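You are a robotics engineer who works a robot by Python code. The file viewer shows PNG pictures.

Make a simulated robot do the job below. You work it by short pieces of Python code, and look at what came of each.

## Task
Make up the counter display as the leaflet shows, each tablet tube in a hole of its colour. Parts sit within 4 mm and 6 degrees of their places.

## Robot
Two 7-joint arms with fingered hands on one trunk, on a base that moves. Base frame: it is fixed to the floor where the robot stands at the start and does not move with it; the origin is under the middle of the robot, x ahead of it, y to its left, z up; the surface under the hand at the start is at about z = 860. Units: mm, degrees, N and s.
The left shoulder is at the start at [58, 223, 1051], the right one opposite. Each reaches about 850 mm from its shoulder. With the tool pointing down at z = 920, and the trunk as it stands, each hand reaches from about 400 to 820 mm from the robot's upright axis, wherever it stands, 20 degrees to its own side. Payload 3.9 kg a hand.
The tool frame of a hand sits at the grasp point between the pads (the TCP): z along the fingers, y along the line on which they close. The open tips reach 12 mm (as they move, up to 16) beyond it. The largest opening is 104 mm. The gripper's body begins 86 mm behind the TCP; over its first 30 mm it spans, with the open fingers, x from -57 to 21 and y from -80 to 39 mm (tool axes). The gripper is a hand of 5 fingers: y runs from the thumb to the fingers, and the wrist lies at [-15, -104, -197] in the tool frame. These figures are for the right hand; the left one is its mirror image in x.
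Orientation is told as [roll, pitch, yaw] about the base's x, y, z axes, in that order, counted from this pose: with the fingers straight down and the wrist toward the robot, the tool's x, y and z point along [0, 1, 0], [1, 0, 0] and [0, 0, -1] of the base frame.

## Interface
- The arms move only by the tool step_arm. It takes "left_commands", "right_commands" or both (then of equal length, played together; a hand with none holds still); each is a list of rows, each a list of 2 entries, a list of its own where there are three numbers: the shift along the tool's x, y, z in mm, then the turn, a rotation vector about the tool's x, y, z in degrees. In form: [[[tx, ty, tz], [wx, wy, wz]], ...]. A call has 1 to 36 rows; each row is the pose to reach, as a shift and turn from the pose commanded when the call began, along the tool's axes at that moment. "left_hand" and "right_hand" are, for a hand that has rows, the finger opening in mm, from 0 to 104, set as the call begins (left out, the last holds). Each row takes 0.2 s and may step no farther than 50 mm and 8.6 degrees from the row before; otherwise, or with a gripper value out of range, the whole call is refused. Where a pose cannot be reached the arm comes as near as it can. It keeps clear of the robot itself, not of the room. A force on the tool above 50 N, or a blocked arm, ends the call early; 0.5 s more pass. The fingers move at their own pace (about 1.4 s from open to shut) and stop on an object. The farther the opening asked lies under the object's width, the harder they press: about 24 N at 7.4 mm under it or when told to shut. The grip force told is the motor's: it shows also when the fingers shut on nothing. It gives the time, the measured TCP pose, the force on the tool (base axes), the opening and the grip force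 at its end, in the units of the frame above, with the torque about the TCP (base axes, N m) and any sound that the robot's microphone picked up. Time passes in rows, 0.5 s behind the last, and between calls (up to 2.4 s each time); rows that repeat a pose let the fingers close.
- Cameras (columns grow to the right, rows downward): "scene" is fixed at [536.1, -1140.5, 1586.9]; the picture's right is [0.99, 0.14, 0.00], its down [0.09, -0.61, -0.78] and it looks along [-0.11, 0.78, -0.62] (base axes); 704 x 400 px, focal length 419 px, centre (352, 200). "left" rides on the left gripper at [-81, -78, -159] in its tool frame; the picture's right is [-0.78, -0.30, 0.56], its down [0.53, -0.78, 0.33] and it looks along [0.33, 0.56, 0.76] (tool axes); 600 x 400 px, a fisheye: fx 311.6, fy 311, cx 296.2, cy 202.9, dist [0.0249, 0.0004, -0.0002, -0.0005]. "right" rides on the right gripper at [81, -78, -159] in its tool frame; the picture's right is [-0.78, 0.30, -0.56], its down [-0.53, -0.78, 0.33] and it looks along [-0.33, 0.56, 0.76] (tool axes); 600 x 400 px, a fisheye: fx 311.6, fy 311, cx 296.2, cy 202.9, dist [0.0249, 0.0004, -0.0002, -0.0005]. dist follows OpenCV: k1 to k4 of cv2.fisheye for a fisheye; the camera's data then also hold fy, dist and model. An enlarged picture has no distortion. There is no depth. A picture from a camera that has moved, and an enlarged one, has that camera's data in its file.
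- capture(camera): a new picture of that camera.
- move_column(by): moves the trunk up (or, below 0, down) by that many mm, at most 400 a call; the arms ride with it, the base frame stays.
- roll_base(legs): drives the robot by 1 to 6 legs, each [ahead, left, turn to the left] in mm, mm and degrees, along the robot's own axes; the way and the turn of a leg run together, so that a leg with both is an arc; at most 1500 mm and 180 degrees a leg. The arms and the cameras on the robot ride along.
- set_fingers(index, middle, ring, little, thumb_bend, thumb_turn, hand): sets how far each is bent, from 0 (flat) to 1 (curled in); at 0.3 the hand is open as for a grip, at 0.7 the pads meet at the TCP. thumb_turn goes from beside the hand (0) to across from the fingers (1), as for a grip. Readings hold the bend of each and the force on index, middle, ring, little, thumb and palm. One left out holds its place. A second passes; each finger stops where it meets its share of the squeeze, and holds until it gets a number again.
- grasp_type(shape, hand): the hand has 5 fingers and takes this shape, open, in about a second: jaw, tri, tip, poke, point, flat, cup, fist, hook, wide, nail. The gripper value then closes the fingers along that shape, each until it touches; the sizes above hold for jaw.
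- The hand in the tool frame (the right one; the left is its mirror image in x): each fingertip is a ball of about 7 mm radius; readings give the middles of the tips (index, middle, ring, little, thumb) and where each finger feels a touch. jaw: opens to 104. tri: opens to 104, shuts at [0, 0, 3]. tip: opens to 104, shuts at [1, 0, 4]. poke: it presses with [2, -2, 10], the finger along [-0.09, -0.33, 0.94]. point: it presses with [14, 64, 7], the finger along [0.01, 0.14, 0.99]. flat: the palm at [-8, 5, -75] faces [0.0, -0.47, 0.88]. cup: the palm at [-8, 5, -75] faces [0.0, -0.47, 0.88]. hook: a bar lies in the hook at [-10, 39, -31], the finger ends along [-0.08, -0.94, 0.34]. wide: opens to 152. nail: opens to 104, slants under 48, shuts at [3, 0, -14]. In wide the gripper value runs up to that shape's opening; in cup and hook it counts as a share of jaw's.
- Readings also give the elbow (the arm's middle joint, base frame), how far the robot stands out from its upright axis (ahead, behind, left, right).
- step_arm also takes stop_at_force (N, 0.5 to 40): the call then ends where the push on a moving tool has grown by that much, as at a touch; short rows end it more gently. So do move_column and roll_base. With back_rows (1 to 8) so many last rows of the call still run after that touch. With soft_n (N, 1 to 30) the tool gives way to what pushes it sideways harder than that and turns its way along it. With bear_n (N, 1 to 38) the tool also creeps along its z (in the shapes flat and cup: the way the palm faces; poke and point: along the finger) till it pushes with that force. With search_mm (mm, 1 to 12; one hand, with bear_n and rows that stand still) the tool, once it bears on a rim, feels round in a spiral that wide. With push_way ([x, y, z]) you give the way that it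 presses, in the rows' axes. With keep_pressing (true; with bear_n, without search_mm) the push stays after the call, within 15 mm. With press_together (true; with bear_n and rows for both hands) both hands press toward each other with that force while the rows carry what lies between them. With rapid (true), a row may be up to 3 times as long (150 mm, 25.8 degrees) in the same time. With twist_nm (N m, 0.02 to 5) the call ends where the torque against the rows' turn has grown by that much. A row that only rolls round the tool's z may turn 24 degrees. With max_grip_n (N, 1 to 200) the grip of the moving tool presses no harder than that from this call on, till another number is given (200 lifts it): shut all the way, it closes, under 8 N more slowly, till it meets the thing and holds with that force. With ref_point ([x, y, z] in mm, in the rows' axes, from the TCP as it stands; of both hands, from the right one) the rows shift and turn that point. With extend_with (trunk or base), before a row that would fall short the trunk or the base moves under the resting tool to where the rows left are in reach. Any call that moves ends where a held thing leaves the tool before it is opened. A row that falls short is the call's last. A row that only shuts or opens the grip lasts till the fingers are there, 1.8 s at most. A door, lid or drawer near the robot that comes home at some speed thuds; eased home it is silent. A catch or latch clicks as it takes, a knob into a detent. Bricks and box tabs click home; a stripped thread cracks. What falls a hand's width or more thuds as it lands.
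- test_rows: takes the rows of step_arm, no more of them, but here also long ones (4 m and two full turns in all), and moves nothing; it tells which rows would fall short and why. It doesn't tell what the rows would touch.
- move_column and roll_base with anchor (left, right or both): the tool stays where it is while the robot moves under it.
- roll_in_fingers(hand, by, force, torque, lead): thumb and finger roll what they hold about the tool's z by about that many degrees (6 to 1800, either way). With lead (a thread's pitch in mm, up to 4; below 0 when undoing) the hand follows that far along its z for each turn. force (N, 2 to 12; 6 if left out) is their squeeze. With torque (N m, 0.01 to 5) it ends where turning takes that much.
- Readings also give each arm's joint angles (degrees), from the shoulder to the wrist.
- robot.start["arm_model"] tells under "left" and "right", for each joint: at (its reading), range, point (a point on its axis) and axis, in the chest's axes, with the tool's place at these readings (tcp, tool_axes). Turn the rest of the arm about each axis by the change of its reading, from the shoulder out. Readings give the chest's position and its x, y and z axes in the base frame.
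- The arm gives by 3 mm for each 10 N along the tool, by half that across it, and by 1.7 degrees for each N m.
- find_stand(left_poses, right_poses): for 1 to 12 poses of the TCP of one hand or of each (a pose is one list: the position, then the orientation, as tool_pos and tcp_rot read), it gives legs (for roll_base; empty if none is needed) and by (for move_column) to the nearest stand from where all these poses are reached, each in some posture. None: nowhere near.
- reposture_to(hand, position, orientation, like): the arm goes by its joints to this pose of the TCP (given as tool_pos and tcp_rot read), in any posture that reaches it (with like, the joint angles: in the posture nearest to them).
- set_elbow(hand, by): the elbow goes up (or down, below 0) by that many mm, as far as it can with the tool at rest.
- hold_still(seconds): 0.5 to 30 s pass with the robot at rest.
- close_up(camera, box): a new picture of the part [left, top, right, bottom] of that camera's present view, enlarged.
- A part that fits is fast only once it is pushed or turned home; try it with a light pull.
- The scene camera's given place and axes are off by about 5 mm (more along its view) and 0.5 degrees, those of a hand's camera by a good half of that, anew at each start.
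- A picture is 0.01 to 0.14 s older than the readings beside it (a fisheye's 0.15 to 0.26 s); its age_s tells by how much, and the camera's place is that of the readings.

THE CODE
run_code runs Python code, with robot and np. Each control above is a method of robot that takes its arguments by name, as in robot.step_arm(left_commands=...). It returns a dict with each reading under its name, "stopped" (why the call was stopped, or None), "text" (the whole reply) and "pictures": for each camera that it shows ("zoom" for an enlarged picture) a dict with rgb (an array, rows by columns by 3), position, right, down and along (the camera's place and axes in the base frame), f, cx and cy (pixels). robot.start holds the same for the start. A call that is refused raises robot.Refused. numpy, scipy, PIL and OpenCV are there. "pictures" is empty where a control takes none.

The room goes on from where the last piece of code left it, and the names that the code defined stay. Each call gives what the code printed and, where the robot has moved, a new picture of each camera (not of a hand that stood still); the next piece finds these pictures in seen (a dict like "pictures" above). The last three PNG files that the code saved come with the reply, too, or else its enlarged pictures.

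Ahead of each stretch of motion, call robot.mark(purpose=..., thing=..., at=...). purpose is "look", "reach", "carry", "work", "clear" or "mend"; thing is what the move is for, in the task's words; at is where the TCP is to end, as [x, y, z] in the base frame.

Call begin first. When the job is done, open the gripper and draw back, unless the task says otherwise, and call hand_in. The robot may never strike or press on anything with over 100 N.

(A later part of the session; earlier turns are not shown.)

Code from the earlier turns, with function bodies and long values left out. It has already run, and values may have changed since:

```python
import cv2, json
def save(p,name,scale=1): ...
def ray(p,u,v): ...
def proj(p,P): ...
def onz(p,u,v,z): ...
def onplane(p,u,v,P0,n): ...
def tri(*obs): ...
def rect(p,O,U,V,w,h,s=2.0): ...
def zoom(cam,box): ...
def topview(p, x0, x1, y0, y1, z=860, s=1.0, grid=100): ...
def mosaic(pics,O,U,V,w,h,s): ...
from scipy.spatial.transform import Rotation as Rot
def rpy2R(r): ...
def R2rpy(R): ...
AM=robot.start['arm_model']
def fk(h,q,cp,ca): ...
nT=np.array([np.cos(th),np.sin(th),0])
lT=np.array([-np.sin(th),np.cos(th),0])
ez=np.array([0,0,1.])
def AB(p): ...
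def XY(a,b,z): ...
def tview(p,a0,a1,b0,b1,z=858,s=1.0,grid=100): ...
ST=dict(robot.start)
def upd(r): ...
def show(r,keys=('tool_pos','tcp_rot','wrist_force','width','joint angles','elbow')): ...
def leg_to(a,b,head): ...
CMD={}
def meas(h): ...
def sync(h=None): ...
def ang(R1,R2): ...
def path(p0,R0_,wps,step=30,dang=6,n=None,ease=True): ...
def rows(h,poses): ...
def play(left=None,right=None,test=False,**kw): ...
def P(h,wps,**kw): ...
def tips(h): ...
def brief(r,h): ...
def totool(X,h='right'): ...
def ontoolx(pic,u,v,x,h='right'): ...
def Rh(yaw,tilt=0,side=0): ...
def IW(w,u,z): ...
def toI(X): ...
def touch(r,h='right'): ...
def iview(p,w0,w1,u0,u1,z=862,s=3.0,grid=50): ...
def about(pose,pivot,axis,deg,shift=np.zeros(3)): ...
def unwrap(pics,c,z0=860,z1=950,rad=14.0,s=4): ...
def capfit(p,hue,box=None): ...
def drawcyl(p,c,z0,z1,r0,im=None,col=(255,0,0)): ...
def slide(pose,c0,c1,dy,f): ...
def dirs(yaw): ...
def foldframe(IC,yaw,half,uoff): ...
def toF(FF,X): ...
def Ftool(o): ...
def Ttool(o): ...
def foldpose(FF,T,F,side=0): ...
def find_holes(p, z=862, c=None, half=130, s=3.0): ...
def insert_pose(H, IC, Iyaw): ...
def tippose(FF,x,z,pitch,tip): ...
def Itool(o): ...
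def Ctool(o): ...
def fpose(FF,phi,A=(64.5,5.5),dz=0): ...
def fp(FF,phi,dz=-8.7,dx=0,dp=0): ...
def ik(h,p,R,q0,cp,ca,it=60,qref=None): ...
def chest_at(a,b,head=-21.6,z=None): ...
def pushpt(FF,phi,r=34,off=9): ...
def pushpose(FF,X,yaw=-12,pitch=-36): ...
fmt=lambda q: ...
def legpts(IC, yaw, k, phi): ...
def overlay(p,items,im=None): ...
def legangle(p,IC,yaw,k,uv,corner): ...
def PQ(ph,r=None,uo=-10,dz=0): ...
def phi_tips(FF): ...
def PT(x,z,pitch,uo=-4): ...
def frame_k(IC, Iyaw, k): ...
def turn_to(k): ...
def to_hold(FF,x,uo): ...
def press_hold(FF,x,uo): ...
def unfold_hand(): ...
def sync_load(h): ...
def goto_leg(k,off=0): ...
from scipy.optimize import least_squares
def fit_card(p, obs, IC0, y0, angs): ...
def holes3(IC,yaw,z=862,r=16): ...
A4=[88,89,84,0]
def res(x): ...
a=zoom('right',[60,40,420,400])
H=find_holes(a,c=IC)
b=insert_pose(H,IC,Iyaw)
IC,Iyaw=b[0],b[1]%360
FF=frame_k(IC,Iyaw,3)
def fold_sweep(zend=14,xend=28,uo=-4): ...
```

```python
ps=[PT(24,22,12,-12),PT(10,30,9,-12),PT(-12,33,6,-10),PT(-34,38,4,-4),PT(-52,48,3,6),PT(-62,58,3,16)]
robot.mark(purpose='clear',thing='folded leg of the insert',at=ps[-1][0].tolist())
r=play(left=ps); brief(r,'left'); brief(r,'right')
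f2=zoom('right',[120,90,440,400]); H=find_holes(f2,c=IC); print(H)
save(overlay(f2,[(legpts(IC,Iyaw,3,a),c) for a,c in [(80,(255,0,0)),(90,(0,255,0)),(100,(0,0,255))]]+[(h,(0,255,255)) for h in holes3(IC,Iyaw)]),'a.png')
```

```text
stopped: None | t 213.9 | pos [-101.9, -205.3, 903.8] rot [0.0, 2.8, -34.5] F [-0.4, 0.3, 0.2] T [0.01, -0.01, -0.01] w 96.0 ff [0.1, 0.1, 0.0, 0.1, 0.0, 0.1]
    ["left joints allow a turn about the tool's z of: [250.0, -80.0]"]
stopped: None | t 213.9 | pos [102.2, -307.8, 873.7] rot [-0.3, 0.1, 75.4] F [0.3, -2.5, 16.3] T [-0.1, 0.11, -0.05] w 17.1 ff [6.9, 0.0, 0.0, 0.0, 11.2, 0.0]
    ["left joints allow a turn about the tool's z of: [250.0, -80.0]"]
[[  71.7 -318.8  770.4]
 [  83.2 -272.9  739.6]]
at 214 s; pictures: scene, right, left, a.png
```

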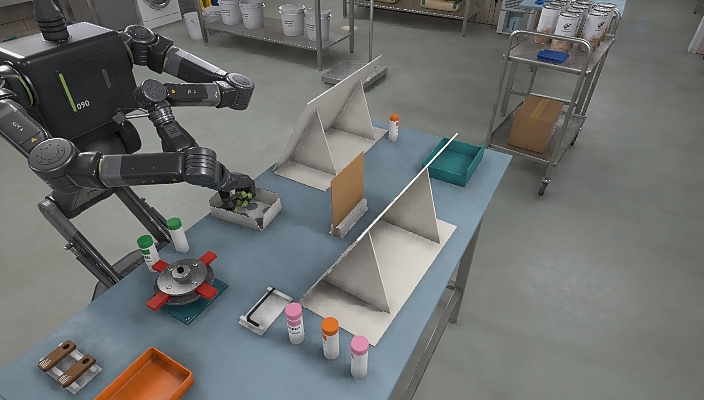

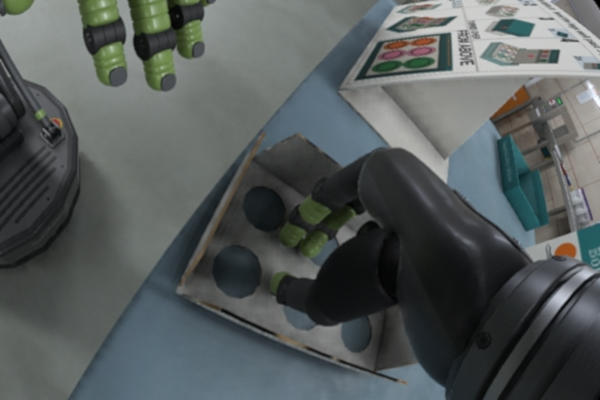

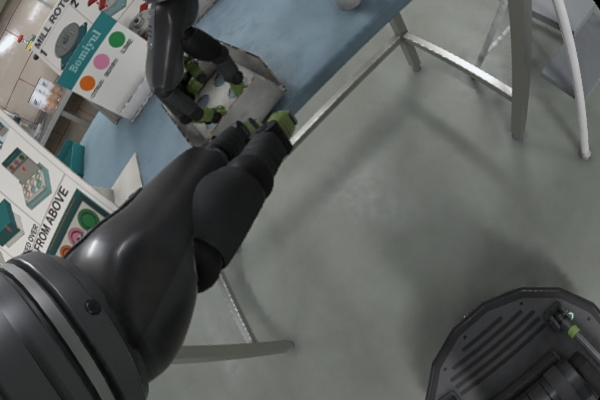

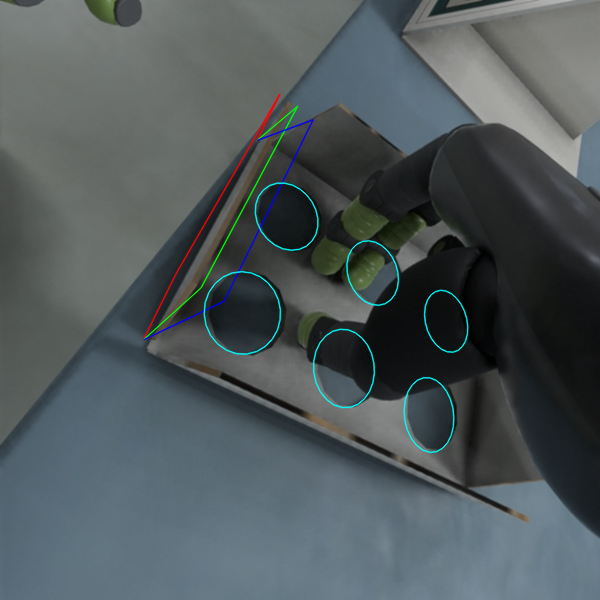

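```python
cp,ca=np.array(ST['chest position']),np.array(ST['chest axes'])
qL,qR=np.array(ST['left_joint angles']),np.array(ST['right_joint angles']); print(qL,qR,cp)
def frame_zy(z,y):
    z=z/np.linalg.norm(z); y=y-z*(y@z); y/=np.linalg.norm(y); return np.stack([np.cross(y,z),y,z],1)
def ho(a,b,z,al,el,tw,var):
    n=(lT*np.cos(np.radians(al))+nT*np.sin(np.radians(al)))*np.cos(np.radians(el))+ez*np.sin(np.radians(el))
    f=np.cross(n,ez); f/=np.linalg.norm(f); d=np.cross(n,f)
    if d[2]>0: d=-d
    m=f*np.cos(np.radians(tw))+d*np.sin(np.radians(tw))
    RR=frame_zy(n,m); C=XY(a,b,z); pR=C-RR@np.array([0,51,34.])
    RL=frame_zy(-n,m if var=='A' else -m); return (pR,RR),(C-n*6,RL)
def margin(h,q):
    lo,hi=np.array(AM[h]['range']).T; return np.minimum(q-lo,hi-q).min()
def follow(h,q,pose0,poses,n=6,it=14):
    worst=1e9; err=0
    for p,R in path(*pose0,poses,n=n,ease=False):
        q,e,pts=ik(h,p,R,q,cp,ca,it=it+10); worst=min(worst,margin(h,q)); err=max(err,e)
    return q,worst,err,pts
import time; t0=time.time()
pick=(XY(235,-295,960),Rh(75))
qp,_,_,_=follow('right',qR,meas('right'),[pick],n=2)
out=[]
for tw in (-30,0,30,60,90,120):
  for al,el in ((0,0),(-25,0),(0,-20),(0,20)):
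    hr,hl=ho(110,-230,1130,al,el,tw,'A'); _,hb=ho(110,-230,1130,al,el,tw,'B')
    q1,m1,e1,_=follow('right',qp,pick,[hr],n=4)
    q2,m2,e2,_=follow('left',qL,meas('left'),[hl],n=4)
    q3,m3,e3,_=follow('left',qL,meas('left'),[hb],n=5)
    print(tw,al,el,'R %.0f %.0f rot %.0f'%(m1,e1,ang(pick[1],hr[1])),'| A %.0f %.0f rot %.0f'%(m2,e2,ang(meas('left')[1],hl[1])),'| B %.0f %.0f rot %.0f'%(m3,e3,ang(meas('left')[1],hb[1])), q1.round(),q3.round())
print(time.time()-t0)
```

```text
[  64.3   24.5  -75.2  132.7   36.2 -104.8   78.5] [ 77.7   9.8 -72.9  47.  102.8 -73.4 -67.1] [-442.1  -91.3 1159.9]
-30 0 0 R 23 0 rot 108 | A 8 0 rot 92 | B 3 0 rot 166 [ 20.  25. -20. 121.  88. -26.  23.] [ 86.  32. -72.  72. 152. -89. 169.]
-30 -25 0 R 26 0 rot 97 | A 4 0 rot 92 | B 1 0 rot 176 [ 32.  13.  -9.  97. 113. -64.   4.] [100.  47. -93.  98. -19.  50.  -8.]
-30 0 -20 R 18 0 rot 94 | A 7 0 rot 112 | B 9 0 rot 168 [ 40.  42. -31. 126.  70. -32.  51.] [ 68.  28. -51.  72. 149. -89. 161.]
-30 0 20 R 24 0 rot 123 | A 9 0 rot 73 | B 0 1 rot 165 [  9.   1. -11. 113. 111. -33.  -9.] [107.  28. -97.  69. 158. -91. 172.]
0 0 0 R 13 0 rot 124 | A 10 0 rot 91 | B 2 0 rot 173 [ 32.  35. -26. 131.  54. -40.  95.] [ 81.  28. -69.  65. -15.  93.   9.]
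0 -25 0 R 26 0 rot 110 | A 6 0 rot 97 | B 1 0 rot 155 [ 40.  30. -21. 106. 106. -56.  47.] [ 78.  44. -70.  93. -17.  56.  11.]
0 0 -20 R 13 0 rot 114 | A 10 0 rot 111 | B 0 0 rot 175 [ 58.  45. -40. 131.  57. -54. 102.] [ 63.  19. -41.  62. -25.  99.   6.]
0 0 20 R 17 0 rot 135 | A 11 0 rot 71 | B 4 0 rot 171 [ 17.  22. -21. 127.  64. -25.  77.] [ 97.  27. -88.  63. -14.  94.  17.]
30 0 0 R 15 0 rot 143 | A 13 0 rot 97 | B 3 0 rot 152 [ 55.  43. -37. 129.  67. -54. 128.] [ 73.  27. -64.  66.  -6.  88.  31.]
30 -25 0 R 24 0 rot 127 | A 10 0 rot 108 | B 2 0 rot 136 [ 60.  39. -36. 104. 108. -62.  82.] [ 56.  37. -47.  93. -20.  55.  35.]
30 0 -20 R 20 0 rot 137 | A 14 0 rot 115 | B 1 0 rot 158 [ 82.  43. -53. 124.  74. -69. 130.] [ 56.  14. -35.  61. -17.  96.  31.]
30 0 20 R 16 0 rot 150 | A 14 0 rot 80 | B 5 0 rot 147 [ 32.  34. -24. 128.  67. -41. 118.] [ 90.  31. -86.  67.  -3.  85.  38.]
60 0 0 R 27 0 rot 164 | A 18 0 rot 110 | B 3 0 rot 132 [ 79.  47. -54. 115.  96. -59. 141.] [ 65.  31. -63.  74.   6.  74.  49.]
60 -25 0 R 21 0 rot 146 | A 14 0 rot 124 | B 2 0 rot 118 [ 79.  36. -50.  90. 118. -78. 103.] [ 40.  29. -33.  99. -23.  44.  57.]
60 0 -20 R 28 0 rot 161 | A 18 0 rot 124 | B 2 0 rot 142 [101.  39. -69. 108.  98. -73. 144.] [ 47.  12. -32.  68. -10.  83.  54.]
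60 0 20 R 20 0 rot 167 | A 17 0 rot 97 | B 5 0 rot 123 [ 54.  46. -38. 118.  98. -45. 131.] [ 87.  37. -88.  78.  11.  69.  53.]
90 0 0 R 0 22 rot 175 | A 22 0 rot 126 | B 5 0 rot 115 [  68.   21.  -24.   97.   94.  -99. -172.] [ 61.  37. -66.  87.  20.  55.  62.]
90 -25 0 R 8 0 rot 167 | A 0 8 rot 143 | B 2 0 rot 103 [ 91.  26. -61.  66. 128. -96. 117.] [ 30.  25. -28. 107. -22.  25.  76.]
90 0 -20 R 0 19 rot 175 | A 24 0 rot 137 | B 3 0 rot 129 [  86.   20.  -41.   89.   95. -106. -172.] [ 40.  17. -36.  81.   2.  62.  70.]
90 0 20 R 0 28 rot 176 | A 21 0 rot 117 | B 6 0 rot 102 [  49.   15.   -8.  102.   94.  -94. -172.] [ 87.  45. -93.  92.  26.  49.  64.]
120 0 0 R 0 12 rot 154 | A 19 0 rot 146 | B 6 0 rot 101 [  71.   10.  -16.   75.   97. -114. -172.] [ 59.  44. -67. 102.  39.  33.  69.]
120 -25 0 R 0 55 rot 172 | A 1 0 rot 163 | B 3 0 rot 94 [  90.    3.  -30.   28.  108. -115. -172.] [ 26.  25. -30. 118. -15.   0.  89.]
120 0 -20 R 0 8 rot 150 | A 27 0 rot 152 | B 5 0 rot 118 [  87.   11.  -36.   66.  101. -115. -172.] [ 37.  26. -43.  95.  21.  40.  78.]
120 0 20 R 0 18 rot 159 | A 12 0 rot 140 | B 7 0 rot 84 [  58.    3.    1.   79.   96. -113. -172.] [ 42.  30. -27. 105. 113. -38. -21.]
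1.9386868476867676
at 214 s; pictures: none, as the robot has not moved
```

```python
l=robot.capture(camera='left')['pictures']['left']; print(AB(l['position']))
for (a_,b_,z_,al,el,tw) in [(110,-230,1130,-25,0,45),(150,-290,1080,-25,-10,45),(170,-300,1060,-25,-15,45),(170,-300,1040,-30,-15,40)]:
    hr,_=ho(a_,b_,z_,al,el,tw,'A'); pts=hr[0]+np.array([[x,y,34] for x in(-80,80) for y in(0,104)])@hr[1].T
    v=l['position']-pts.mean(0); print(proj(l,pts).round().tolist(),'view angle',np.degrees(np.arccos(v@hr[1][:,2]/np.linalg.norm(v))).round(), 'low z',pts[:,2].min().round(), 'wrist',AB(hr[0]+hr[1]@np.array([-15,-104,-197])))
    for var in 'AB':
        _,hl=ho(a_,b_,z_,al,el,tw if var=='A' else 70,var); q,m,e,pp=follow('left',qL,meas('left'),[hl],n=5); print('  ',var,q.round(),round(m),round(e),AB(pp[3]),AB(pp[5]))
    q,m,e,pp=follow('right',qp,pick,[hr],n=5); print('   R',q.round(),round(m),round(e),AB(pp[3]))
```

```text
[-106.4 -291.7 1067.7]
[[-9.0, -44.0], [101.0, 64.0], [-112.0, -45.0], [-26.0, 17.0]] view angle 81.0 low z 1036.0 wrist [  98.7 -490.2 1229. ]
   A [ 43.  11. -22. 130.  33. -93. 142.] 11 0 [-115.3   32.4  925.5] [ -47.4  -92.4 1193.1]
   B [ 36.  27. -30. 101. -23.  39.  64.] 2 0 [-161.   116.7  922.1] [  74.4  -35.6 1037. ]
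   R [ 69.  38. -42.  98. 112. -70.  94.] 23 0 [ -89.9 -662.6 1065.8]
[[185.0, -92.0], [215.0, 3.0], [-11.0, -80.0], [60.0, -19.0]] view angle 65.0 low z 987.0 wrist [ 129.9 -531.4 1217.6]
   A [ 30.  -2. -23. 119.  20. -70. 131.] 14 0 [-173.8  -41.4  875.5] [ -10.8 -145.1 1108.9]
   B [ 35.   6. -24.  79. -29.  56.  51.] 5 0 [-151.4   -0.5  890.5] [ 122.4 -112.9  955.2]
   R [ 73.  42. -47.  89. 112. -76.  81.] 25 0 [ -98.  -680.1 1083.9]
[[216.0, -78.0], [235.0, -2.0], [18.0, -70.0], [84.0, -17.0]] view angle 65.0 low z 969.0 wrist [ 144.5 -529.8 1215.4]
   A [ 27.  -3. -23. 113.  22. -59. 128.] 15 0 [-189.   -47.4  867.6] [   8.4 -153.5 1071.5]
   B [ 38.   1. -24.  65. -24.  66.  43.] 6 0 [-135.4  -26.2  901.3] [ 147.3 -133.4  920.7]
   R [ 75.  41. -51.  85. 109. -77.  77.] 27 0 [ -91.6 -675.9 1093.7]
[[251.0, -54.0], [244.0, 14.0], [36.0, -63.0], [88.0, -4.0]] view angle 61.0 low z 948.0 wrist [ 159.  -537.7 1184.9]
   A [ 21.  -5. -24. 113.  10. -52. 127.] 14 0 [-218.6  -64.3  855.9] [  -7.2 -172.4 1044.1]
   B [ 35.   0. -23.  66. -26.  64.  38.] 6 0 [-151.3  -31.5  889.5] [ 132.9 -136.   900.7]
   R [ 71.  40. -49.  81. 110. -78.  65.] 26 0 [ -91.2 -668.  1073.9]
at 214 s; pictures: none, as the robot has not moved
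```

```python
IC,Iyaw,e=insert_pose(H,IC,Iyaw); Iyaw%=360; print(IC,Iyaw)
F2=frame_k(IC,Iyaw,2); g=F2['O']-F2['w']*1.0+F2['u']*2+ez*30; Rg=Rh(F2['yaw'])
robot.mark(purpose='reach',thing='insert card, by its long leg',at=g.tolist())
sync_load('right'); p,R=CMD['right']
ps=P('right',[(np.array([*p[:2],912]),R),(0.75*np.array([*p[:2],927])+0.25*np.array([*g[:2],927]),Rg),(np.array([*g[:2],927])+F2['w']*6,Rg),(g+ez*26,Rg),(g,Rg)],step=22)+[(g,Rg)]
print(toF(F2,np.array([q[0] for q in ps])))
print(play(right=ps,test=True))
r=play(right=ps); brief(r,'right'); touch(r); print(toF(F2,tips('right')))
a=zoom('right',[60,0,420,360]); H=find_holes(a,c=IC); print(H); 
save(overlay(a,[(legpts(IC,Iyaw,k,A),(255,0,0)) for k,A in enumerate([88,89,84,86])]+[(h,(0,255,0)) for h in holes3(IC,Iyaw)]),'a.png')
```

```text
[ 127.7 -308.4  860. ] 255.93201006845902
[[46.7 24.9 14.9]
 [46.7 24.9 29.2]
 [46.7 24.9 46.3]
 [38.9 21.1 61.8]
 [23.9 12.9 67. ]
 [ 7.6  3.5 67. ]
 [-1.   2.  54.4]
 [-1.   2.  40.2]
 [-1.   2.  30. ]
 [-1.   2.  30. ]]
every row is in reach
right fingertips at the last pose, as now bent (base frame): [[110.0, -342.0, 885.0], [127.0, -345.0, 885.0], [135.0, -371.0, 944.0], [145.0, -375.0, 951.0], [109.0, -374.0, 886.0]]
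stopped: stopped in row 3 (right hand): the held thing left the tool; the commanded pose is now the measured one | t 214.9 | pos [101.3, -306.5, 880.9] rot [0.1, 0.2, 75.5] F [0.9, -1.3, 0.0] T [0.03, 0.0, -0.02] w 10.5 ff [0.0, 0.0, 0.0, 0.1, 0.0, 0.0]
    ["right joints allow a turn about the tool's z of: [180.0, -20.0]", 'stopped in row 3 (right hand): the held thing left the tool; the commanded pose is now the measured one']
   touch None 
   tips [[6.1, 15.0, 3.6], [-11.2, 17.2, 4.2], [-24.8, -6.8, -54.6], [-35.8, -7.9, -61.8], [-0.5, -10.0, 2.0]] grip 0.0 bend [0.64, 0.63, 0.95, 0.96, 0.65, 1.0]
[[62.8 32.  17.3]
 [64.9 14.7 16.6]
 [41.   1.2 75.5]
 [39.8 -9.8 82.7]
 [37.8 25.6 18.9]]
[[  68.9 -322.2  688.1]
 [  79.9 -278.9  662.4]]
at 215 s; pictures: scene, right, a.png
```

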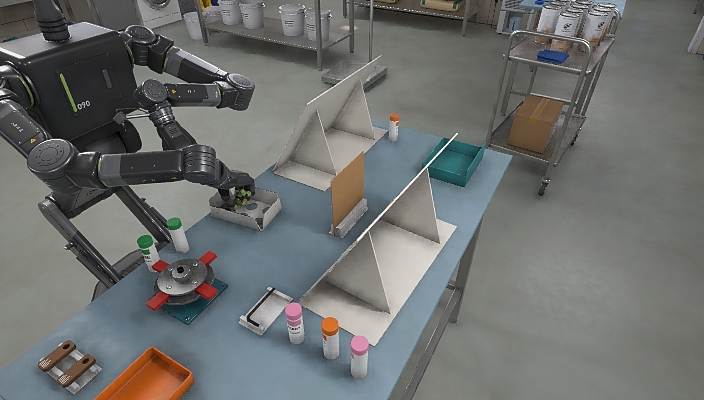

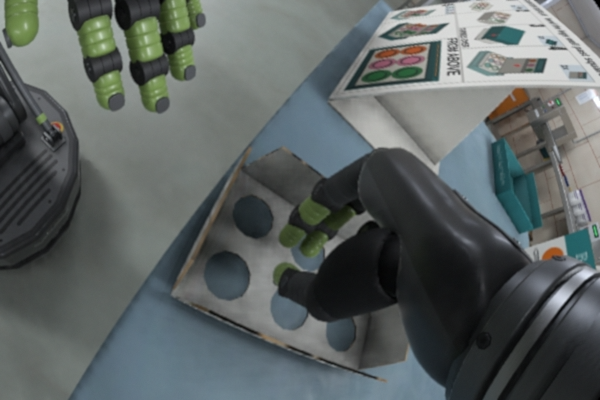

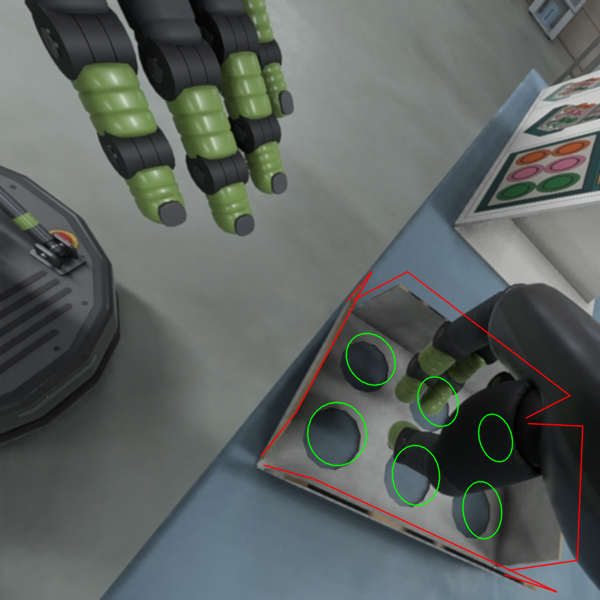

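```python
r=upd(robot.set_fingers(hand='right',index=0.62,middle=0.62,thumb_bend=0.61)); touch(r); sync('right')
a=zoom('right',[60,40,420,400]); H=find_holes(a,c=IC); b=insert_pose(H,IC,Iyaw); print(H,b)
if b[2]<0.6 and np.linalg.norm(b[0]-IC)<6:
    IC,Iyaw=b[0],b[1]%360
    F2=frame_k(IC,Iyaw,2); g=F2['O']-F2['w']*1.0+F2['u']*2+ez*30; Rg=Rh(F2['yaw'])
    p,R=CMD['right']
    ps=P('right',[(np.array([*p[:2],912]),R),(0.75*np.array([*p[:2],927])+0.25*np.array([*g[:2],927]),Rg),(np.array([*g[:2],927])+F2['w']*6,Rg),(g+ez*26,Rg),(g,Rg)],step=22)
    r=play(right=ps); brief(r,'right'); print(toF(F2,tips('right')))
    if not r['stopped'] and max(r['right_finger forces'])<0.6:
        r=upd(robot.set_fingers(hand='right',index=0.715,middle=0.72,thumb_bend=0.715)); brief(r,'right'); touch(r)
        a=zoom('right',[60,0,420,360]); H=find_holes(a,c=IC); print(H,insert_pose(H,IC,Iyaw))
```

```text
touch None 
   tips [[6.7, 17.7, 4.5], [-11.6, 18.5, 3.6], [-24.8, -6.8, -54.6], [-35.8, -7.9, -61.8], [-1.5, -19.9, 2.9]] grip 0.0 bend [0.62, 0.62, 0.95, 0.96, 0.62, 1.0]
[[  73.4 -320.   777.3]
 [  84.7 -273.8  735.7]] (array([ 129.4, -309.2,  860. ]), np.float64(-103.72431887390309), np.float64(0.21947305088121993))
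stopped: None | t 218.0 | pos [115.9, -359.6, 888.8] rot [0.3, 0.1, 76.5] F [0.2, 0.0, 0.8] T [0.0, -0.04, 0.0] w 22.4 ff [0.0, 0.1, 0.0, 0.0, 0.0, 0.0]
    ["right joints allow a turn about the tool's z of: [180.0, 0.0]"]
[[ 17.8   7.9  24.3]
 [ 18.6 -10.4  25.1]
 [ -6.5 -24.   83.3]
 [ -7.5 -35.   90.4]
 [-19.8  -0.4  25.9]]
stopped: None | t 220.0 | pos [116.1, -359.4, 888.8] rot [0.2, 0.1, 76.4] F [0.0, -0.3, 0.0] T [0.02, -0.01, 0.04] w 3.8 ff [1.4, 3.3, 0.1, 0.1, 4.8, 0.0]
   touch [[8.4, 7.1, 4.9], [-9.8, 0.9, 2.1], None, None, [-1.7, 0.5, -0.2]] 
   tips [[7.2, 12.8, 4.4], [-11.4, 6.4, 1.9], [-24.8, -6.8, -54.6], [-35.8, -7.9, -61.8], [-0.5, -4.4, -0.3]] grip 4.7 bend [0.65, 0.71, 0.95, 0.96, 0.68, 1.0]
[[ 113.2 -263.6  739.4]] (array([ 137.2, -211.8,  860. ]), np.float64(0.0), np.float64(0.0))
at 220 s; pictures: scene, right, 373_zoom.png, 376_zoom.png
```

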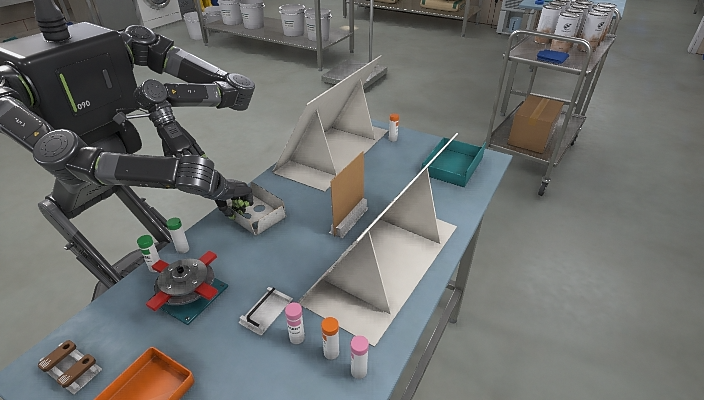

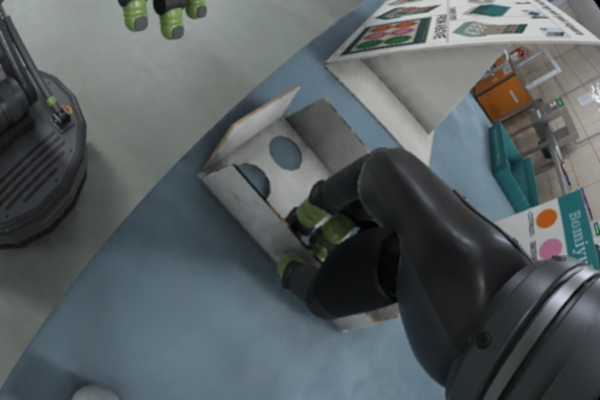

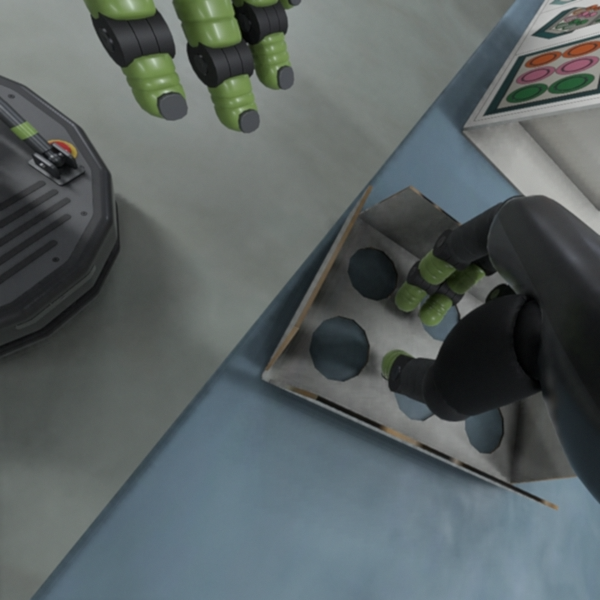

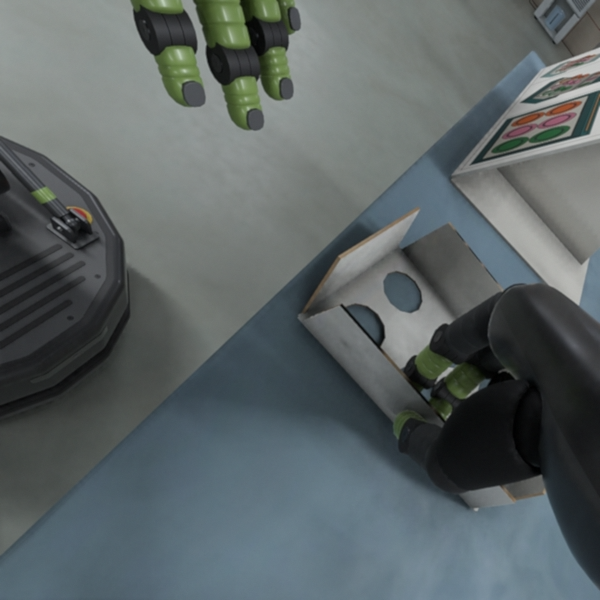

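```python
r=upd(robot.set_fingers(hand='right',index=0.72,middle=0.715,thumb_bend=0.72)); brief(r,'right'); touch(r)
a=zoom('right',[60,0,420,360]); H=find_holes(a,c=IC); print(H)
if len(H)>1: print(insert_pose(H,IC,Iyaw-8))
```

```text
stopped: None | t 221.4 | pos [116.0, -359.2, 888.9] rot [0.2, 0.1, 76.4] F [0.6, -0.2, -1.1] T [-0.01, 0.02, 0.0] w 0.0 ff [3.2, 1.3, 0.0, 0.0, 4.4, 0.0]
   touch [[5.3, -1.6, 2.1], [-11.3, -0.2, 1.6], None, None, [0.3, -3.2, 0.8]] 
   tips [[6.5, 4.1, 0.8], [-10.3, 6.1, 0.8], [-24.8, -6.8, -54.6], [-35.8, -7.9, -61.8], [-1.2, -8.5, 0.7]] grip 4.3 bend [0.72, 0.71, 0.95, 0.96, 0.67, 1.0]
[[  86.4 -270.6  757.2]
 [ 136.  -284.6  656.8]]
(array([ 129.6, -307.7,  860. ]), np.float64(-105.7393418898781), np.float64(0.11075729876388607))
at 221 s; pictures: scene, right, 379_zoom.png
```

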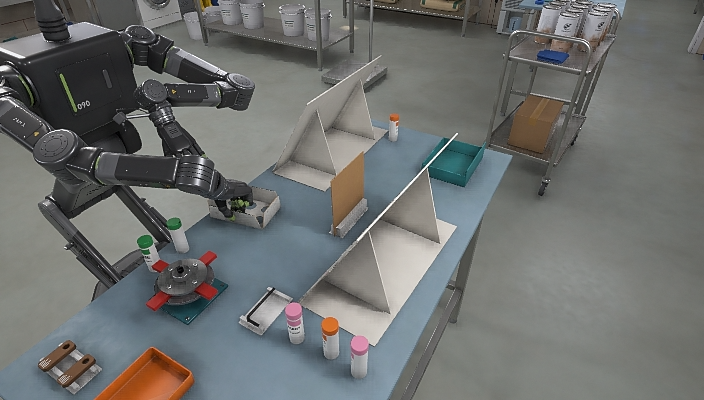

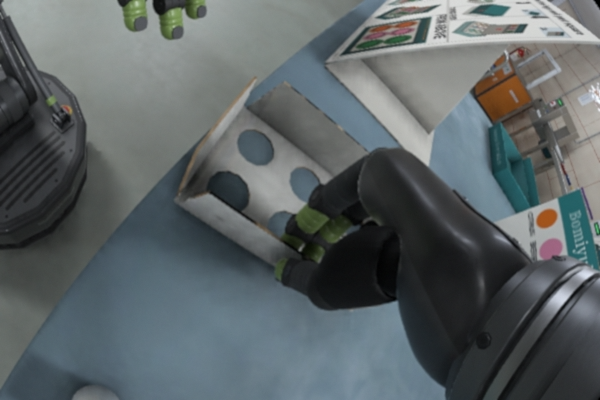

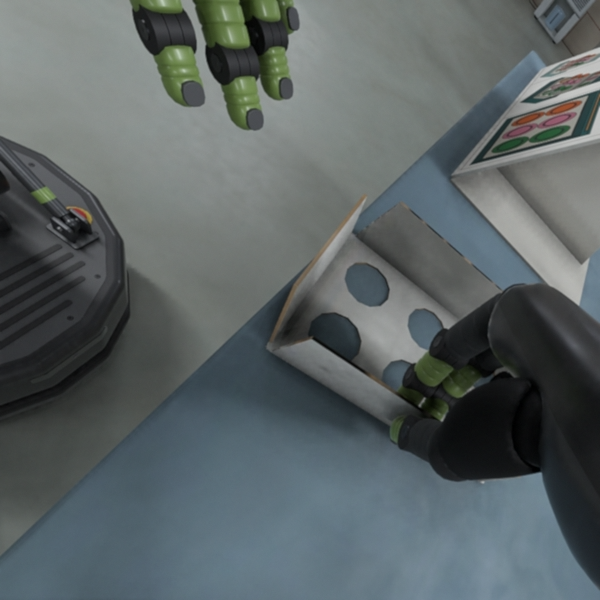

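```python
IC,Iyaw,e=insert_pose(H,IC,Iyaw); Iyaw%=360
robot.mark(purpose='carry',thing='insert card, turn it over',at=XY(150,-270,1120).tolist())
r=upd(robot.grasp_type(shape='tip',hand='left')); touch(r,'left')
p,R=CMD['right']
ps=[(p+ez*d,R) for d in (4,12,24,38,50,58,60)]
r=play(right=ps); brief(r,'right'); touch(r)
a=zoom('right',[60,0,420,360]); s=zoom('scene',[190,140,310,240])
```

```text
touch None 
   tips [[-0.6, 56.1, 3.5], [8.5, -3.1, -41.7], [25.1, -7.0, -48.5], [37.1, -7.8, -55.4], [-10.5, -52.4, 4.3]] grip 0.1 bend [0.31, 0.9, 0.91, 0.92, 0.32, 0.9]
stopped: None | t 224.5 | pos [115.9, -359.3, 948.7] rot [0.2, 0.2, 76.4] F [0.2, -0.2, -0.6] T [-0.01, -0.03, -0.02] w 0.0 ff [5.5, 3.5, 0.0, 0.0, 9.1, 0.0]
    ["right joints allow a turn about the tool's z of: [180.0, -10.0]"]
   touch [[6.9, 1.5, 2.1], [-10.9, -0.6, 2.4], None, None, [-0.9, -1.2, 1.6]] 
   tips [[7.1, 5.6, 1.0], [-10.9, 4.3, 1.7], [-24.8, -6.8, -54.6], [-35.8, -7.9, -61.8], [0.0, -6.0, 1.1]] grip 8.7 bend [0.71, 0.71, 0.95, 0.96, 0.68, 1.0]
at 226 s; pictures: scene, right, 383_zoom.png, 384_zoom.png
```

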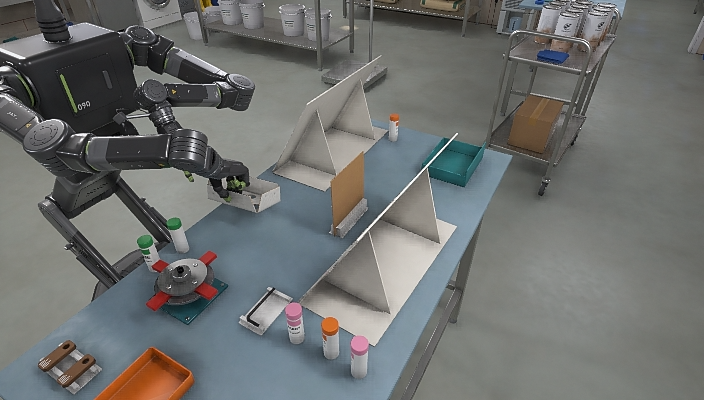

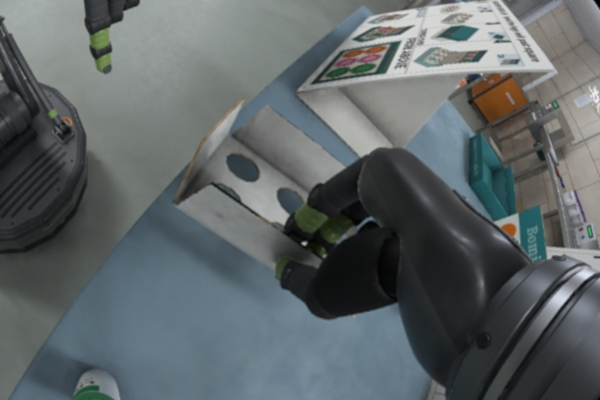

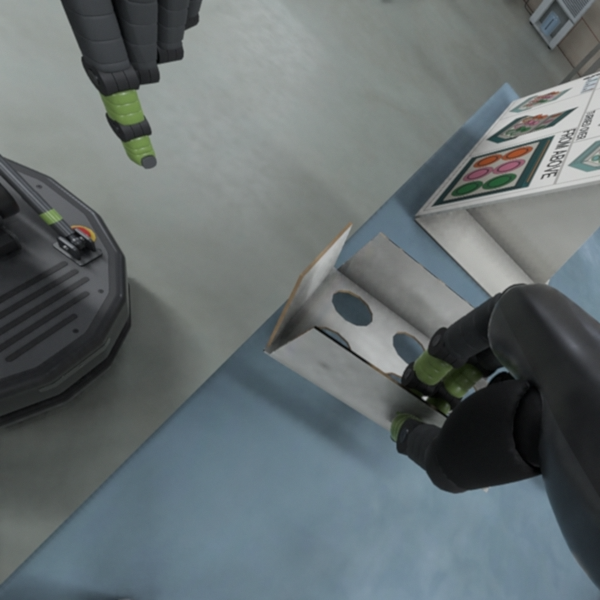

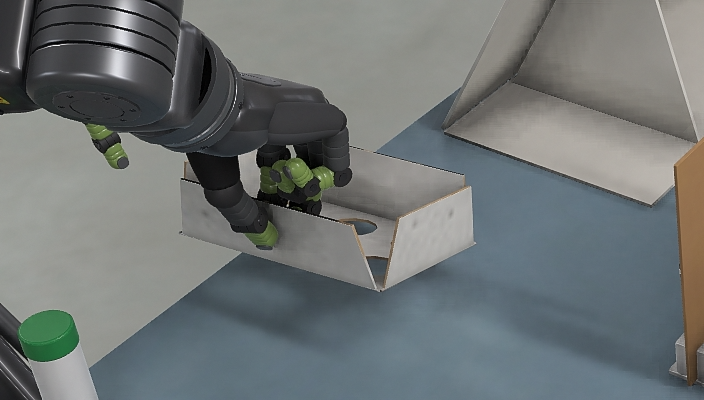

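```python
def cardpts(pose,off=np.array([0,52,30.])):
    p,R=pose; g=np.array([[x,y,z] for x in np.linspace(-80,80,7) for y in np.linspace(-52,52,5) for z in(0,-22,-45)])
    return p+(g+off)@R.T
def handsph(h,pose):
    s=1 if h=='right' else -1; p,R=pose
    S=np.array([[0,30,0,12],[0,-30,0,12],[-15,25,-40,35],[0,-40,-40,20],[-15,-10,-90,50],[-15,-55,-140,50],[-15,-104,-197,50],[81,-78,-159,25]],float); S[:,0]*=s
    return p+S[:,:3]@R.T,S[:,3]
HO=(110,-230,1130,-15,0)
hr,_=ho(*HO,20,'A'); _,hl=ho(*HO,-10,'A'); nR=hr[1][:,2]
look=(hl[0]+nR*110,hl[1])
pr,Rr=CMD['right']; pl,Rl=CMD['left']
n=24
psR=path(pr,Rr,[hr],n=n); 
tt=np.arange(1,n+1)/n
psR=[(q[0]+ez*25*np.sin(np.pi*t),q[1]) for q,t in zip(psR,tt)]
psL=path(pl,Rl,[look],n=n); psL=[(q[0]+(lT*40-nT*20)*np.sin(np.pi*t),q[1]) for q,t in zip(psL,tt)]
for i in range(0,n,3):
    c=cardpts(psR[i]); S,rad=handsph('left',psL[i]); d=(np.linalg.norm(c[:,None]-S[None],axis=2)-rad).min()
    print(i,round(d),'card low z',c[:,2].min().round(),'card b max',AB(c)[:,1].max().round(),AB(psL[i][0]).round(),AB(S[6]).round())
print(max(ang(psR[i][1],psR[i+1][1]) for i in range(n-1)),max(ang(psL[i][1],psL[i+1][1]) for i in range(n-1)))
print(play(left=psL,right=psR,test=True))
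```

```text
0 100 card low z 925.0 card b max -180.0 [ -19. -221.  910.] [-108. -178. 1110.]
3 93 card low z 942.0 card b max -183.0 [ -17. -196.  932.] [-111. -127. 1122.]
6 97 card low z 960.0 card b max -169.0 [  -9. -172.  961.] [-112.  -69. 1130.]
9 110 card low z 980.0 card b max -161.0 [   2. -151.  994.] [-110.  -16. 1133.]
12 128 card low z 1002.0 card b max -163.0 [  18. -134. 1029.] [-105.   24. 1128.]
15 125 card low z 1025.0 card b max -173.0 [  36. -124. 1063.] [ -97.   47. 1119.]
18 113 card low z 1033.0 card b max -189.0 [  55. -121. 1094.] [ -85.   52. 1109.]
21 103 card low z 1037.0 card b max -206.0 [  73. -124. 1118.] [ -73.   44. 1101.]
6.641394134453284 4.806715166288711
left hand would fall short: row 8, 9, 10, 11 (row 8: joint 4 at its end (1 is at the shoulder); short by 14.0 mm and 4.0 degrees; another posture of the arm reaches the last pose; with extend_with the robot looks for a place from which the rows are in reach)
left fingertips at the last pose, as now bent (base frame): [[81.0, -159.0, 1140.0], [31.0, -102.0, 1121.0], [31.0, -94.0, 1105.0], [33.0, -88.0, 1094.0], [-30.0, -145.0, 1120.0]]
right fingertips at the last pose, as now bent (base frame): [[-25.0, -281.0, 1151.0], [-32.0, -280.0, 1135.0], [-55.0, -335.0, 1126.0], [-60.0, -341.0, 1116.0], [-39.0, -280.0, 1149.0]]
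at 228 s; pictures: scene
```

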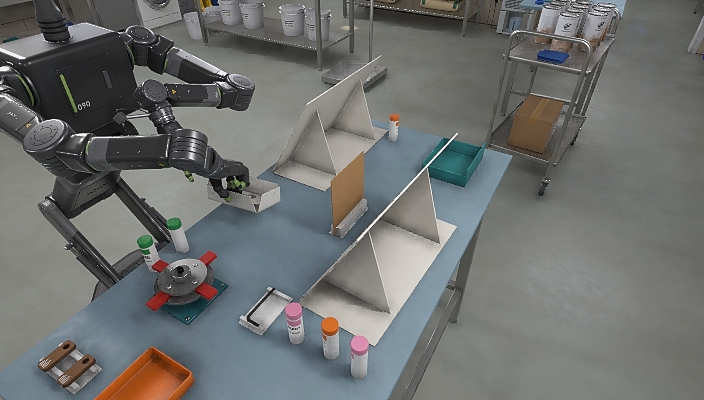

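```python
HO=(130,-235,1130,-12,0)
hr,_=ho(*HO,20,'A'); _,hl=ho(*HO,-10,'A'); nR=hr[1][:,2]
look=(hl[0]+nR*100,hl[1]); n=22; tt=np.arange(1,n+1)/n
psR=path(pr,Rr,[hr],n=n); psR=[(q[0]+ez*25*np.sin(np.pi*t),q[1]) for q,t in zip(psR,tt)]
psL=path(pl,Rl,[look],n=n); psL=[(q[0]+(lT*35+nT*25)*np.sin(np.pi*t),q[1]) for q,t in zip(psL,tt)]
dm=min((np.linalg.norm(cardpts(psR[i])[:,None]-handsph('left',psL[i])[0][None],axis=2)-handsph('left',psL[i])[1]).min() for i in range(n)); print(dm)
t=play(left=psL,right=psR,test=True); print(t)
if t.startswith('every') and dm>40:
    robot.mark(purpose='carry',thing='insert card, turn it over by passing it to the other hand',at=hr[0].tolist())
    r=play(left=psL+[look],right=psR+[hr],left_hand=36); brief(r,'right'); touch(r); brief(r,'left'); touch(r,'left')
```

```text
62.10487642229084
every row is in reach
left fingertips at the last pose, as now bent (base frame): [[101.0, -185.0, 1140.0], [54.0, -125.0, 1121.0], [55.0, -117.0, 1105.0], [56.0, -111.0, 1094.0], [-10.0, -164.0, 1120.0]]
right fingertips at the last pose, as now bent (base frame): [[-10.0, -290.0, 1151.0], [-17.0, -289.0, 1135.0], [-42.0, -343.0, 1126.0], [-48.0, -349.0, 1116.0], [-24.0, -289.0, 1149.0]]
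stopped: None | t 236.1 | pos [-19.2, -291.1, 1146.8] rot [89.7, 20.0, -9.7] F [-0.4, -0.2, -0.4] T [0.01, 0.0, -0.01] w 0.0 ff [5.6, 3.4, 0.0, 0.0, 8.9, 0.0]
    ["left joints allow a turn about the tool's z of: [360.0, -170.0]", "right joints allow a turn about the tool's z of: [140.0, -220.0]"]
   touch [[7.3, 1.9, 2.6], [-11.2, -0.6, 0.6], None, None, [-0.4, -1.6, 0.7]] 
   tips [[7.1, 5.6, 1.0], [-10.9, 4.3, 1.7], [-24.8, -6.8, -54.6], [-35.8, -7.9, -61.8], [0.9, -5.8, 1.2]] grip 8.6 bend [0.71, 0.71, 0.95, 0.96, 0.68, 1.0]
stopped: None | t 236.1 | pos [48.4, -171.9, 1130.3] rot [-90.0, -10.3, -9.5] F [-0.4, -0.3, 0.2] T [-0.01, 0.0, 0.02] w 32.9 ff [0.0, 0.0, 0.0, 0.1, 0.0, 0.0]
    ["left joints allow a turn about the tool's z of: [360.0, -170.0]", "right joints allow a turn about the tool's z of: [140.0, -220.0]"]
   touch None 
   tips [[-0.2, 25.1, 3.3], [9.2, -3.7, -47.0], [25.4, -7.4, -55.4], [35.7, -7.7, -61.5], [0.5, -27.0, 2.7]] grip 0.0 bend [0.56, 0.93, 0.95, 0.96, 0.57, 1.0]
at 236 s; pictures: scene, right, left
```

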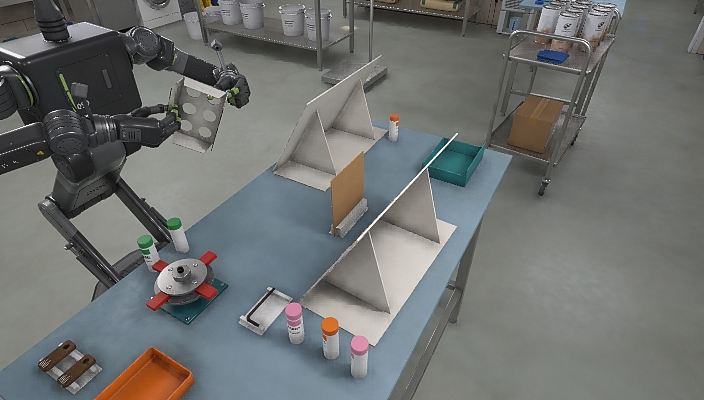

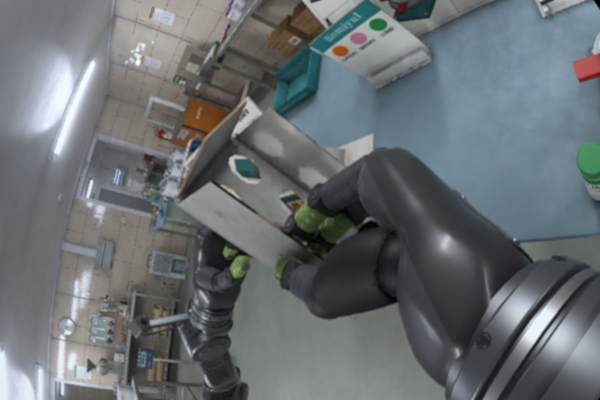

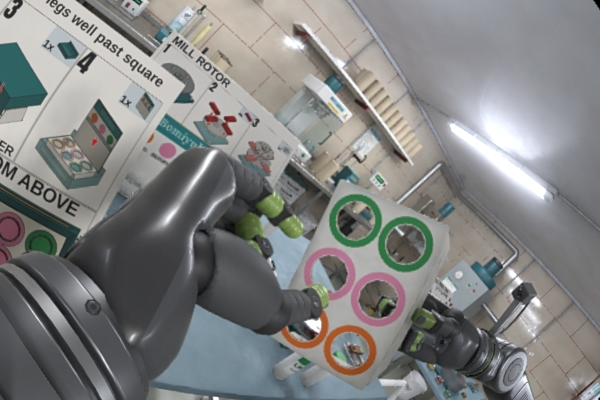

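```python
lz=zoom('left',[250,170,480,400]); save(lz,'lz.png')
sz=zoom('scene',[150,60,270,160]); save(sz,'sz.png')
print(lz['rgb'].shape)
```

```text
(600, 600, 3)
at 236 s; pictures: lz.png, sz.png
```

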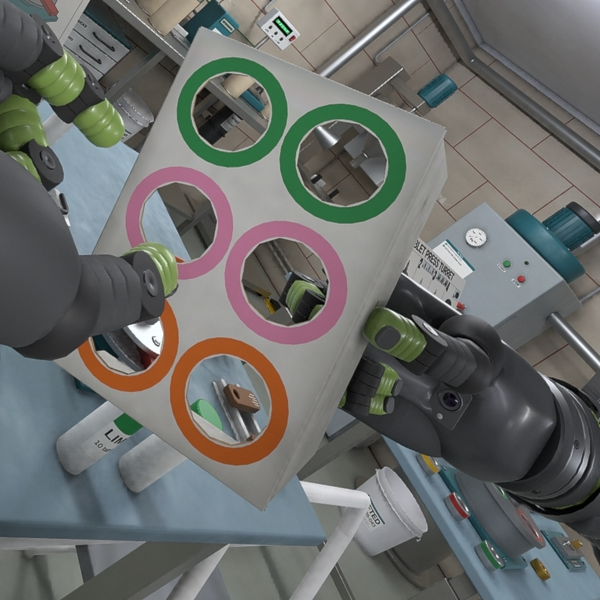

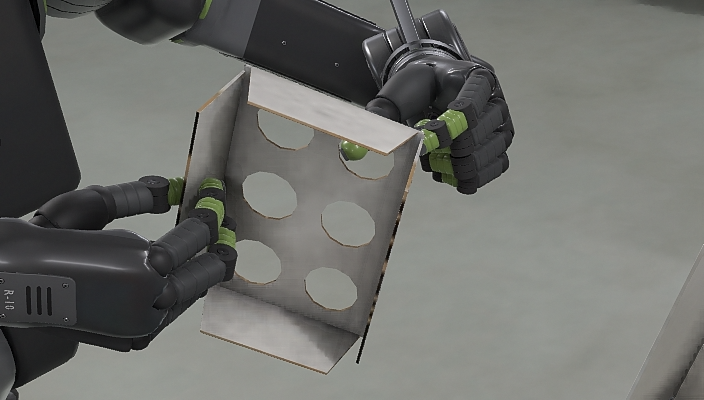

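```python
def ringmask(p):
    hsv=cv2.cvtColor(p['rgb'],cv2.COLOR_RGB2HSV).astype(int); h,s,v=hsv[...,0],hsv[...,1],hsv[...,2]
    return dict(g=(abs(h-70)<12)&(s>120)&(v>50), p=(abs(h-166)<9)&(s>60)&(v>100), o=(abs(h-10)<7)&(s>150)&(v>110))
def fit_deck(p,pose0,Ro=None,show=None):
    M=ringmask(p); E={}
    for k,m in M.items():
        m=cv2.morphologyEx(m.astype(np.uint8),cv2.MORPH_OPEN,np.ones((3,3)))
        cs,_=cv2.findContours(m,cv2.RETR_LIST,cv2.CHAIN_APPROX_NONE)
        cs=[c[:,0] for c in cs if len(c)>60]
        if cs: E[k]=np.vstack(cs).astype(float)
    RY={k:np.array([ray(p,u,v)[1] for u,v in e[::2]]) for k,e in E.items()}
    def pose(x): return pose0[0]+x[:3],pose0[1]@Rot.from_rotvec(x[3:6]).as_matrix()
    def rad(x):
        c,R=pose(x); out=[]
        for k,d in RY.items():
            X=(p['position']+d*(((c-p['position'])@R[:,2])/(d@R[:,2]))[:,None]-c)@R
            out.append(np.hypot(X[:,0]-{'g':51.8,'p':0,'o':-51.8}[k],np.abs(X[:,1])-24))
        return np.concatenate(out)
    x=np.r_[np.zeros(6),22.3]
    for sc in (4,2,1,0.5,0.3):
        def res(x):
            r=rad(x); ro=Ro or x[6]; e=np.where(r>(ro+16.6)/2,r-ro,(r-16.6)*0.3); return np.r_[e,0.01*(x[6]-22.3)]
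        x=least_squares(res,x,loss='cauchy',f_scale=sc,x_scale=[1,1,1,.01,.01,.01,1]).x
    e=res(x); c,R=pose(x)
    if show:
        th=np.linspace(0,2*np.pi,40); it=[]
        for i in(-1,0,1):
            for j in(-1,1):
                for r0 in(16,Ro or x[6]): it.append((c+np.stack([i*51.8+r0*np.cos(th),j*24+r0*np.sin(th),0*th],1)@R.T,(255,255,0)))
        it.append((c+np.array([[80.3,52.3,0],[80.3,-52.3,0],[-80.3,-52.3,0],[-80.3,52.3,0],[80.3,52.3,0]])@R.T,(255,0,0)))
        save(overlay(p,it),show)
    return (c,R),x[6],np.median(np.abs(e))
# start from hand-picked ring centres
pR,RR=meas('right'); D0=(pR+RR@np.array([0,52,35.]),RR)
pts2=np.array([[232,112],[343,163],[179,224],[286,282],[229,400]],float); pts3=np.array([[51.8,24,0],[51.8,-24,0],[0,24,0],[0,-24,0],[-51.8,-24,0]])
s=least_squares(lambda x:(proj(lz,D0[0]+x[:3]+pts3@(D0[1]@Rot.from_rotvec(x[3:]).as_matrix()).T)-pts2).ravel(),np.zeros(6)); print(s.x,np.abs(s.fun).max())
D1=(D0[0]+s.x[:3],D0[1]@Rot.from_rotvec(s.x[3:]).as_matrix())
D,Ro,e=fit_deck(lz,D1,show='lz.png'); print(Ro,e,'in right tool',(D[0]-pR)@RR,np.degrees(Rot.from_matrix(RR.T@D[1]).as_rotvec()))
def deck_items(D,dz=0):
    c,R=D; th=np.linspace(0,2*np.pi,25)
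    return [(c+np.stack([i*51.8+16*np.cos(th),j*24+16*np.sin(th),0*th+dz],1)@R.T,(255,255,0)) for i in(-1,0,1) for j in(-1,1)]+[(c+np.array([[80.3,52.3,dz],[80.3,-52.3,dz],[-80.3,-52.3,dz],[-80.3,52.3,dz],[80.3,52.3,dz]])@R.T,(255,0,0))]
rz=zoom('right',[140,70,380,310]); save(overlay(rz,deck_items(D,-2)),'rz.png'); save(overlay(sz,deck_items(D,-1)),'sz.png')
```

```text
[-5.3  7.4 -4.4  0.3 -0.   0.1] 1.143154134230798
22.87742625533636 0.20957362862627454 in right tool [-6.3 48.3 42.1] [17.7 -2.5  5.2]
at 236 s; pictures: lz.png, rz.png, sz.png
```

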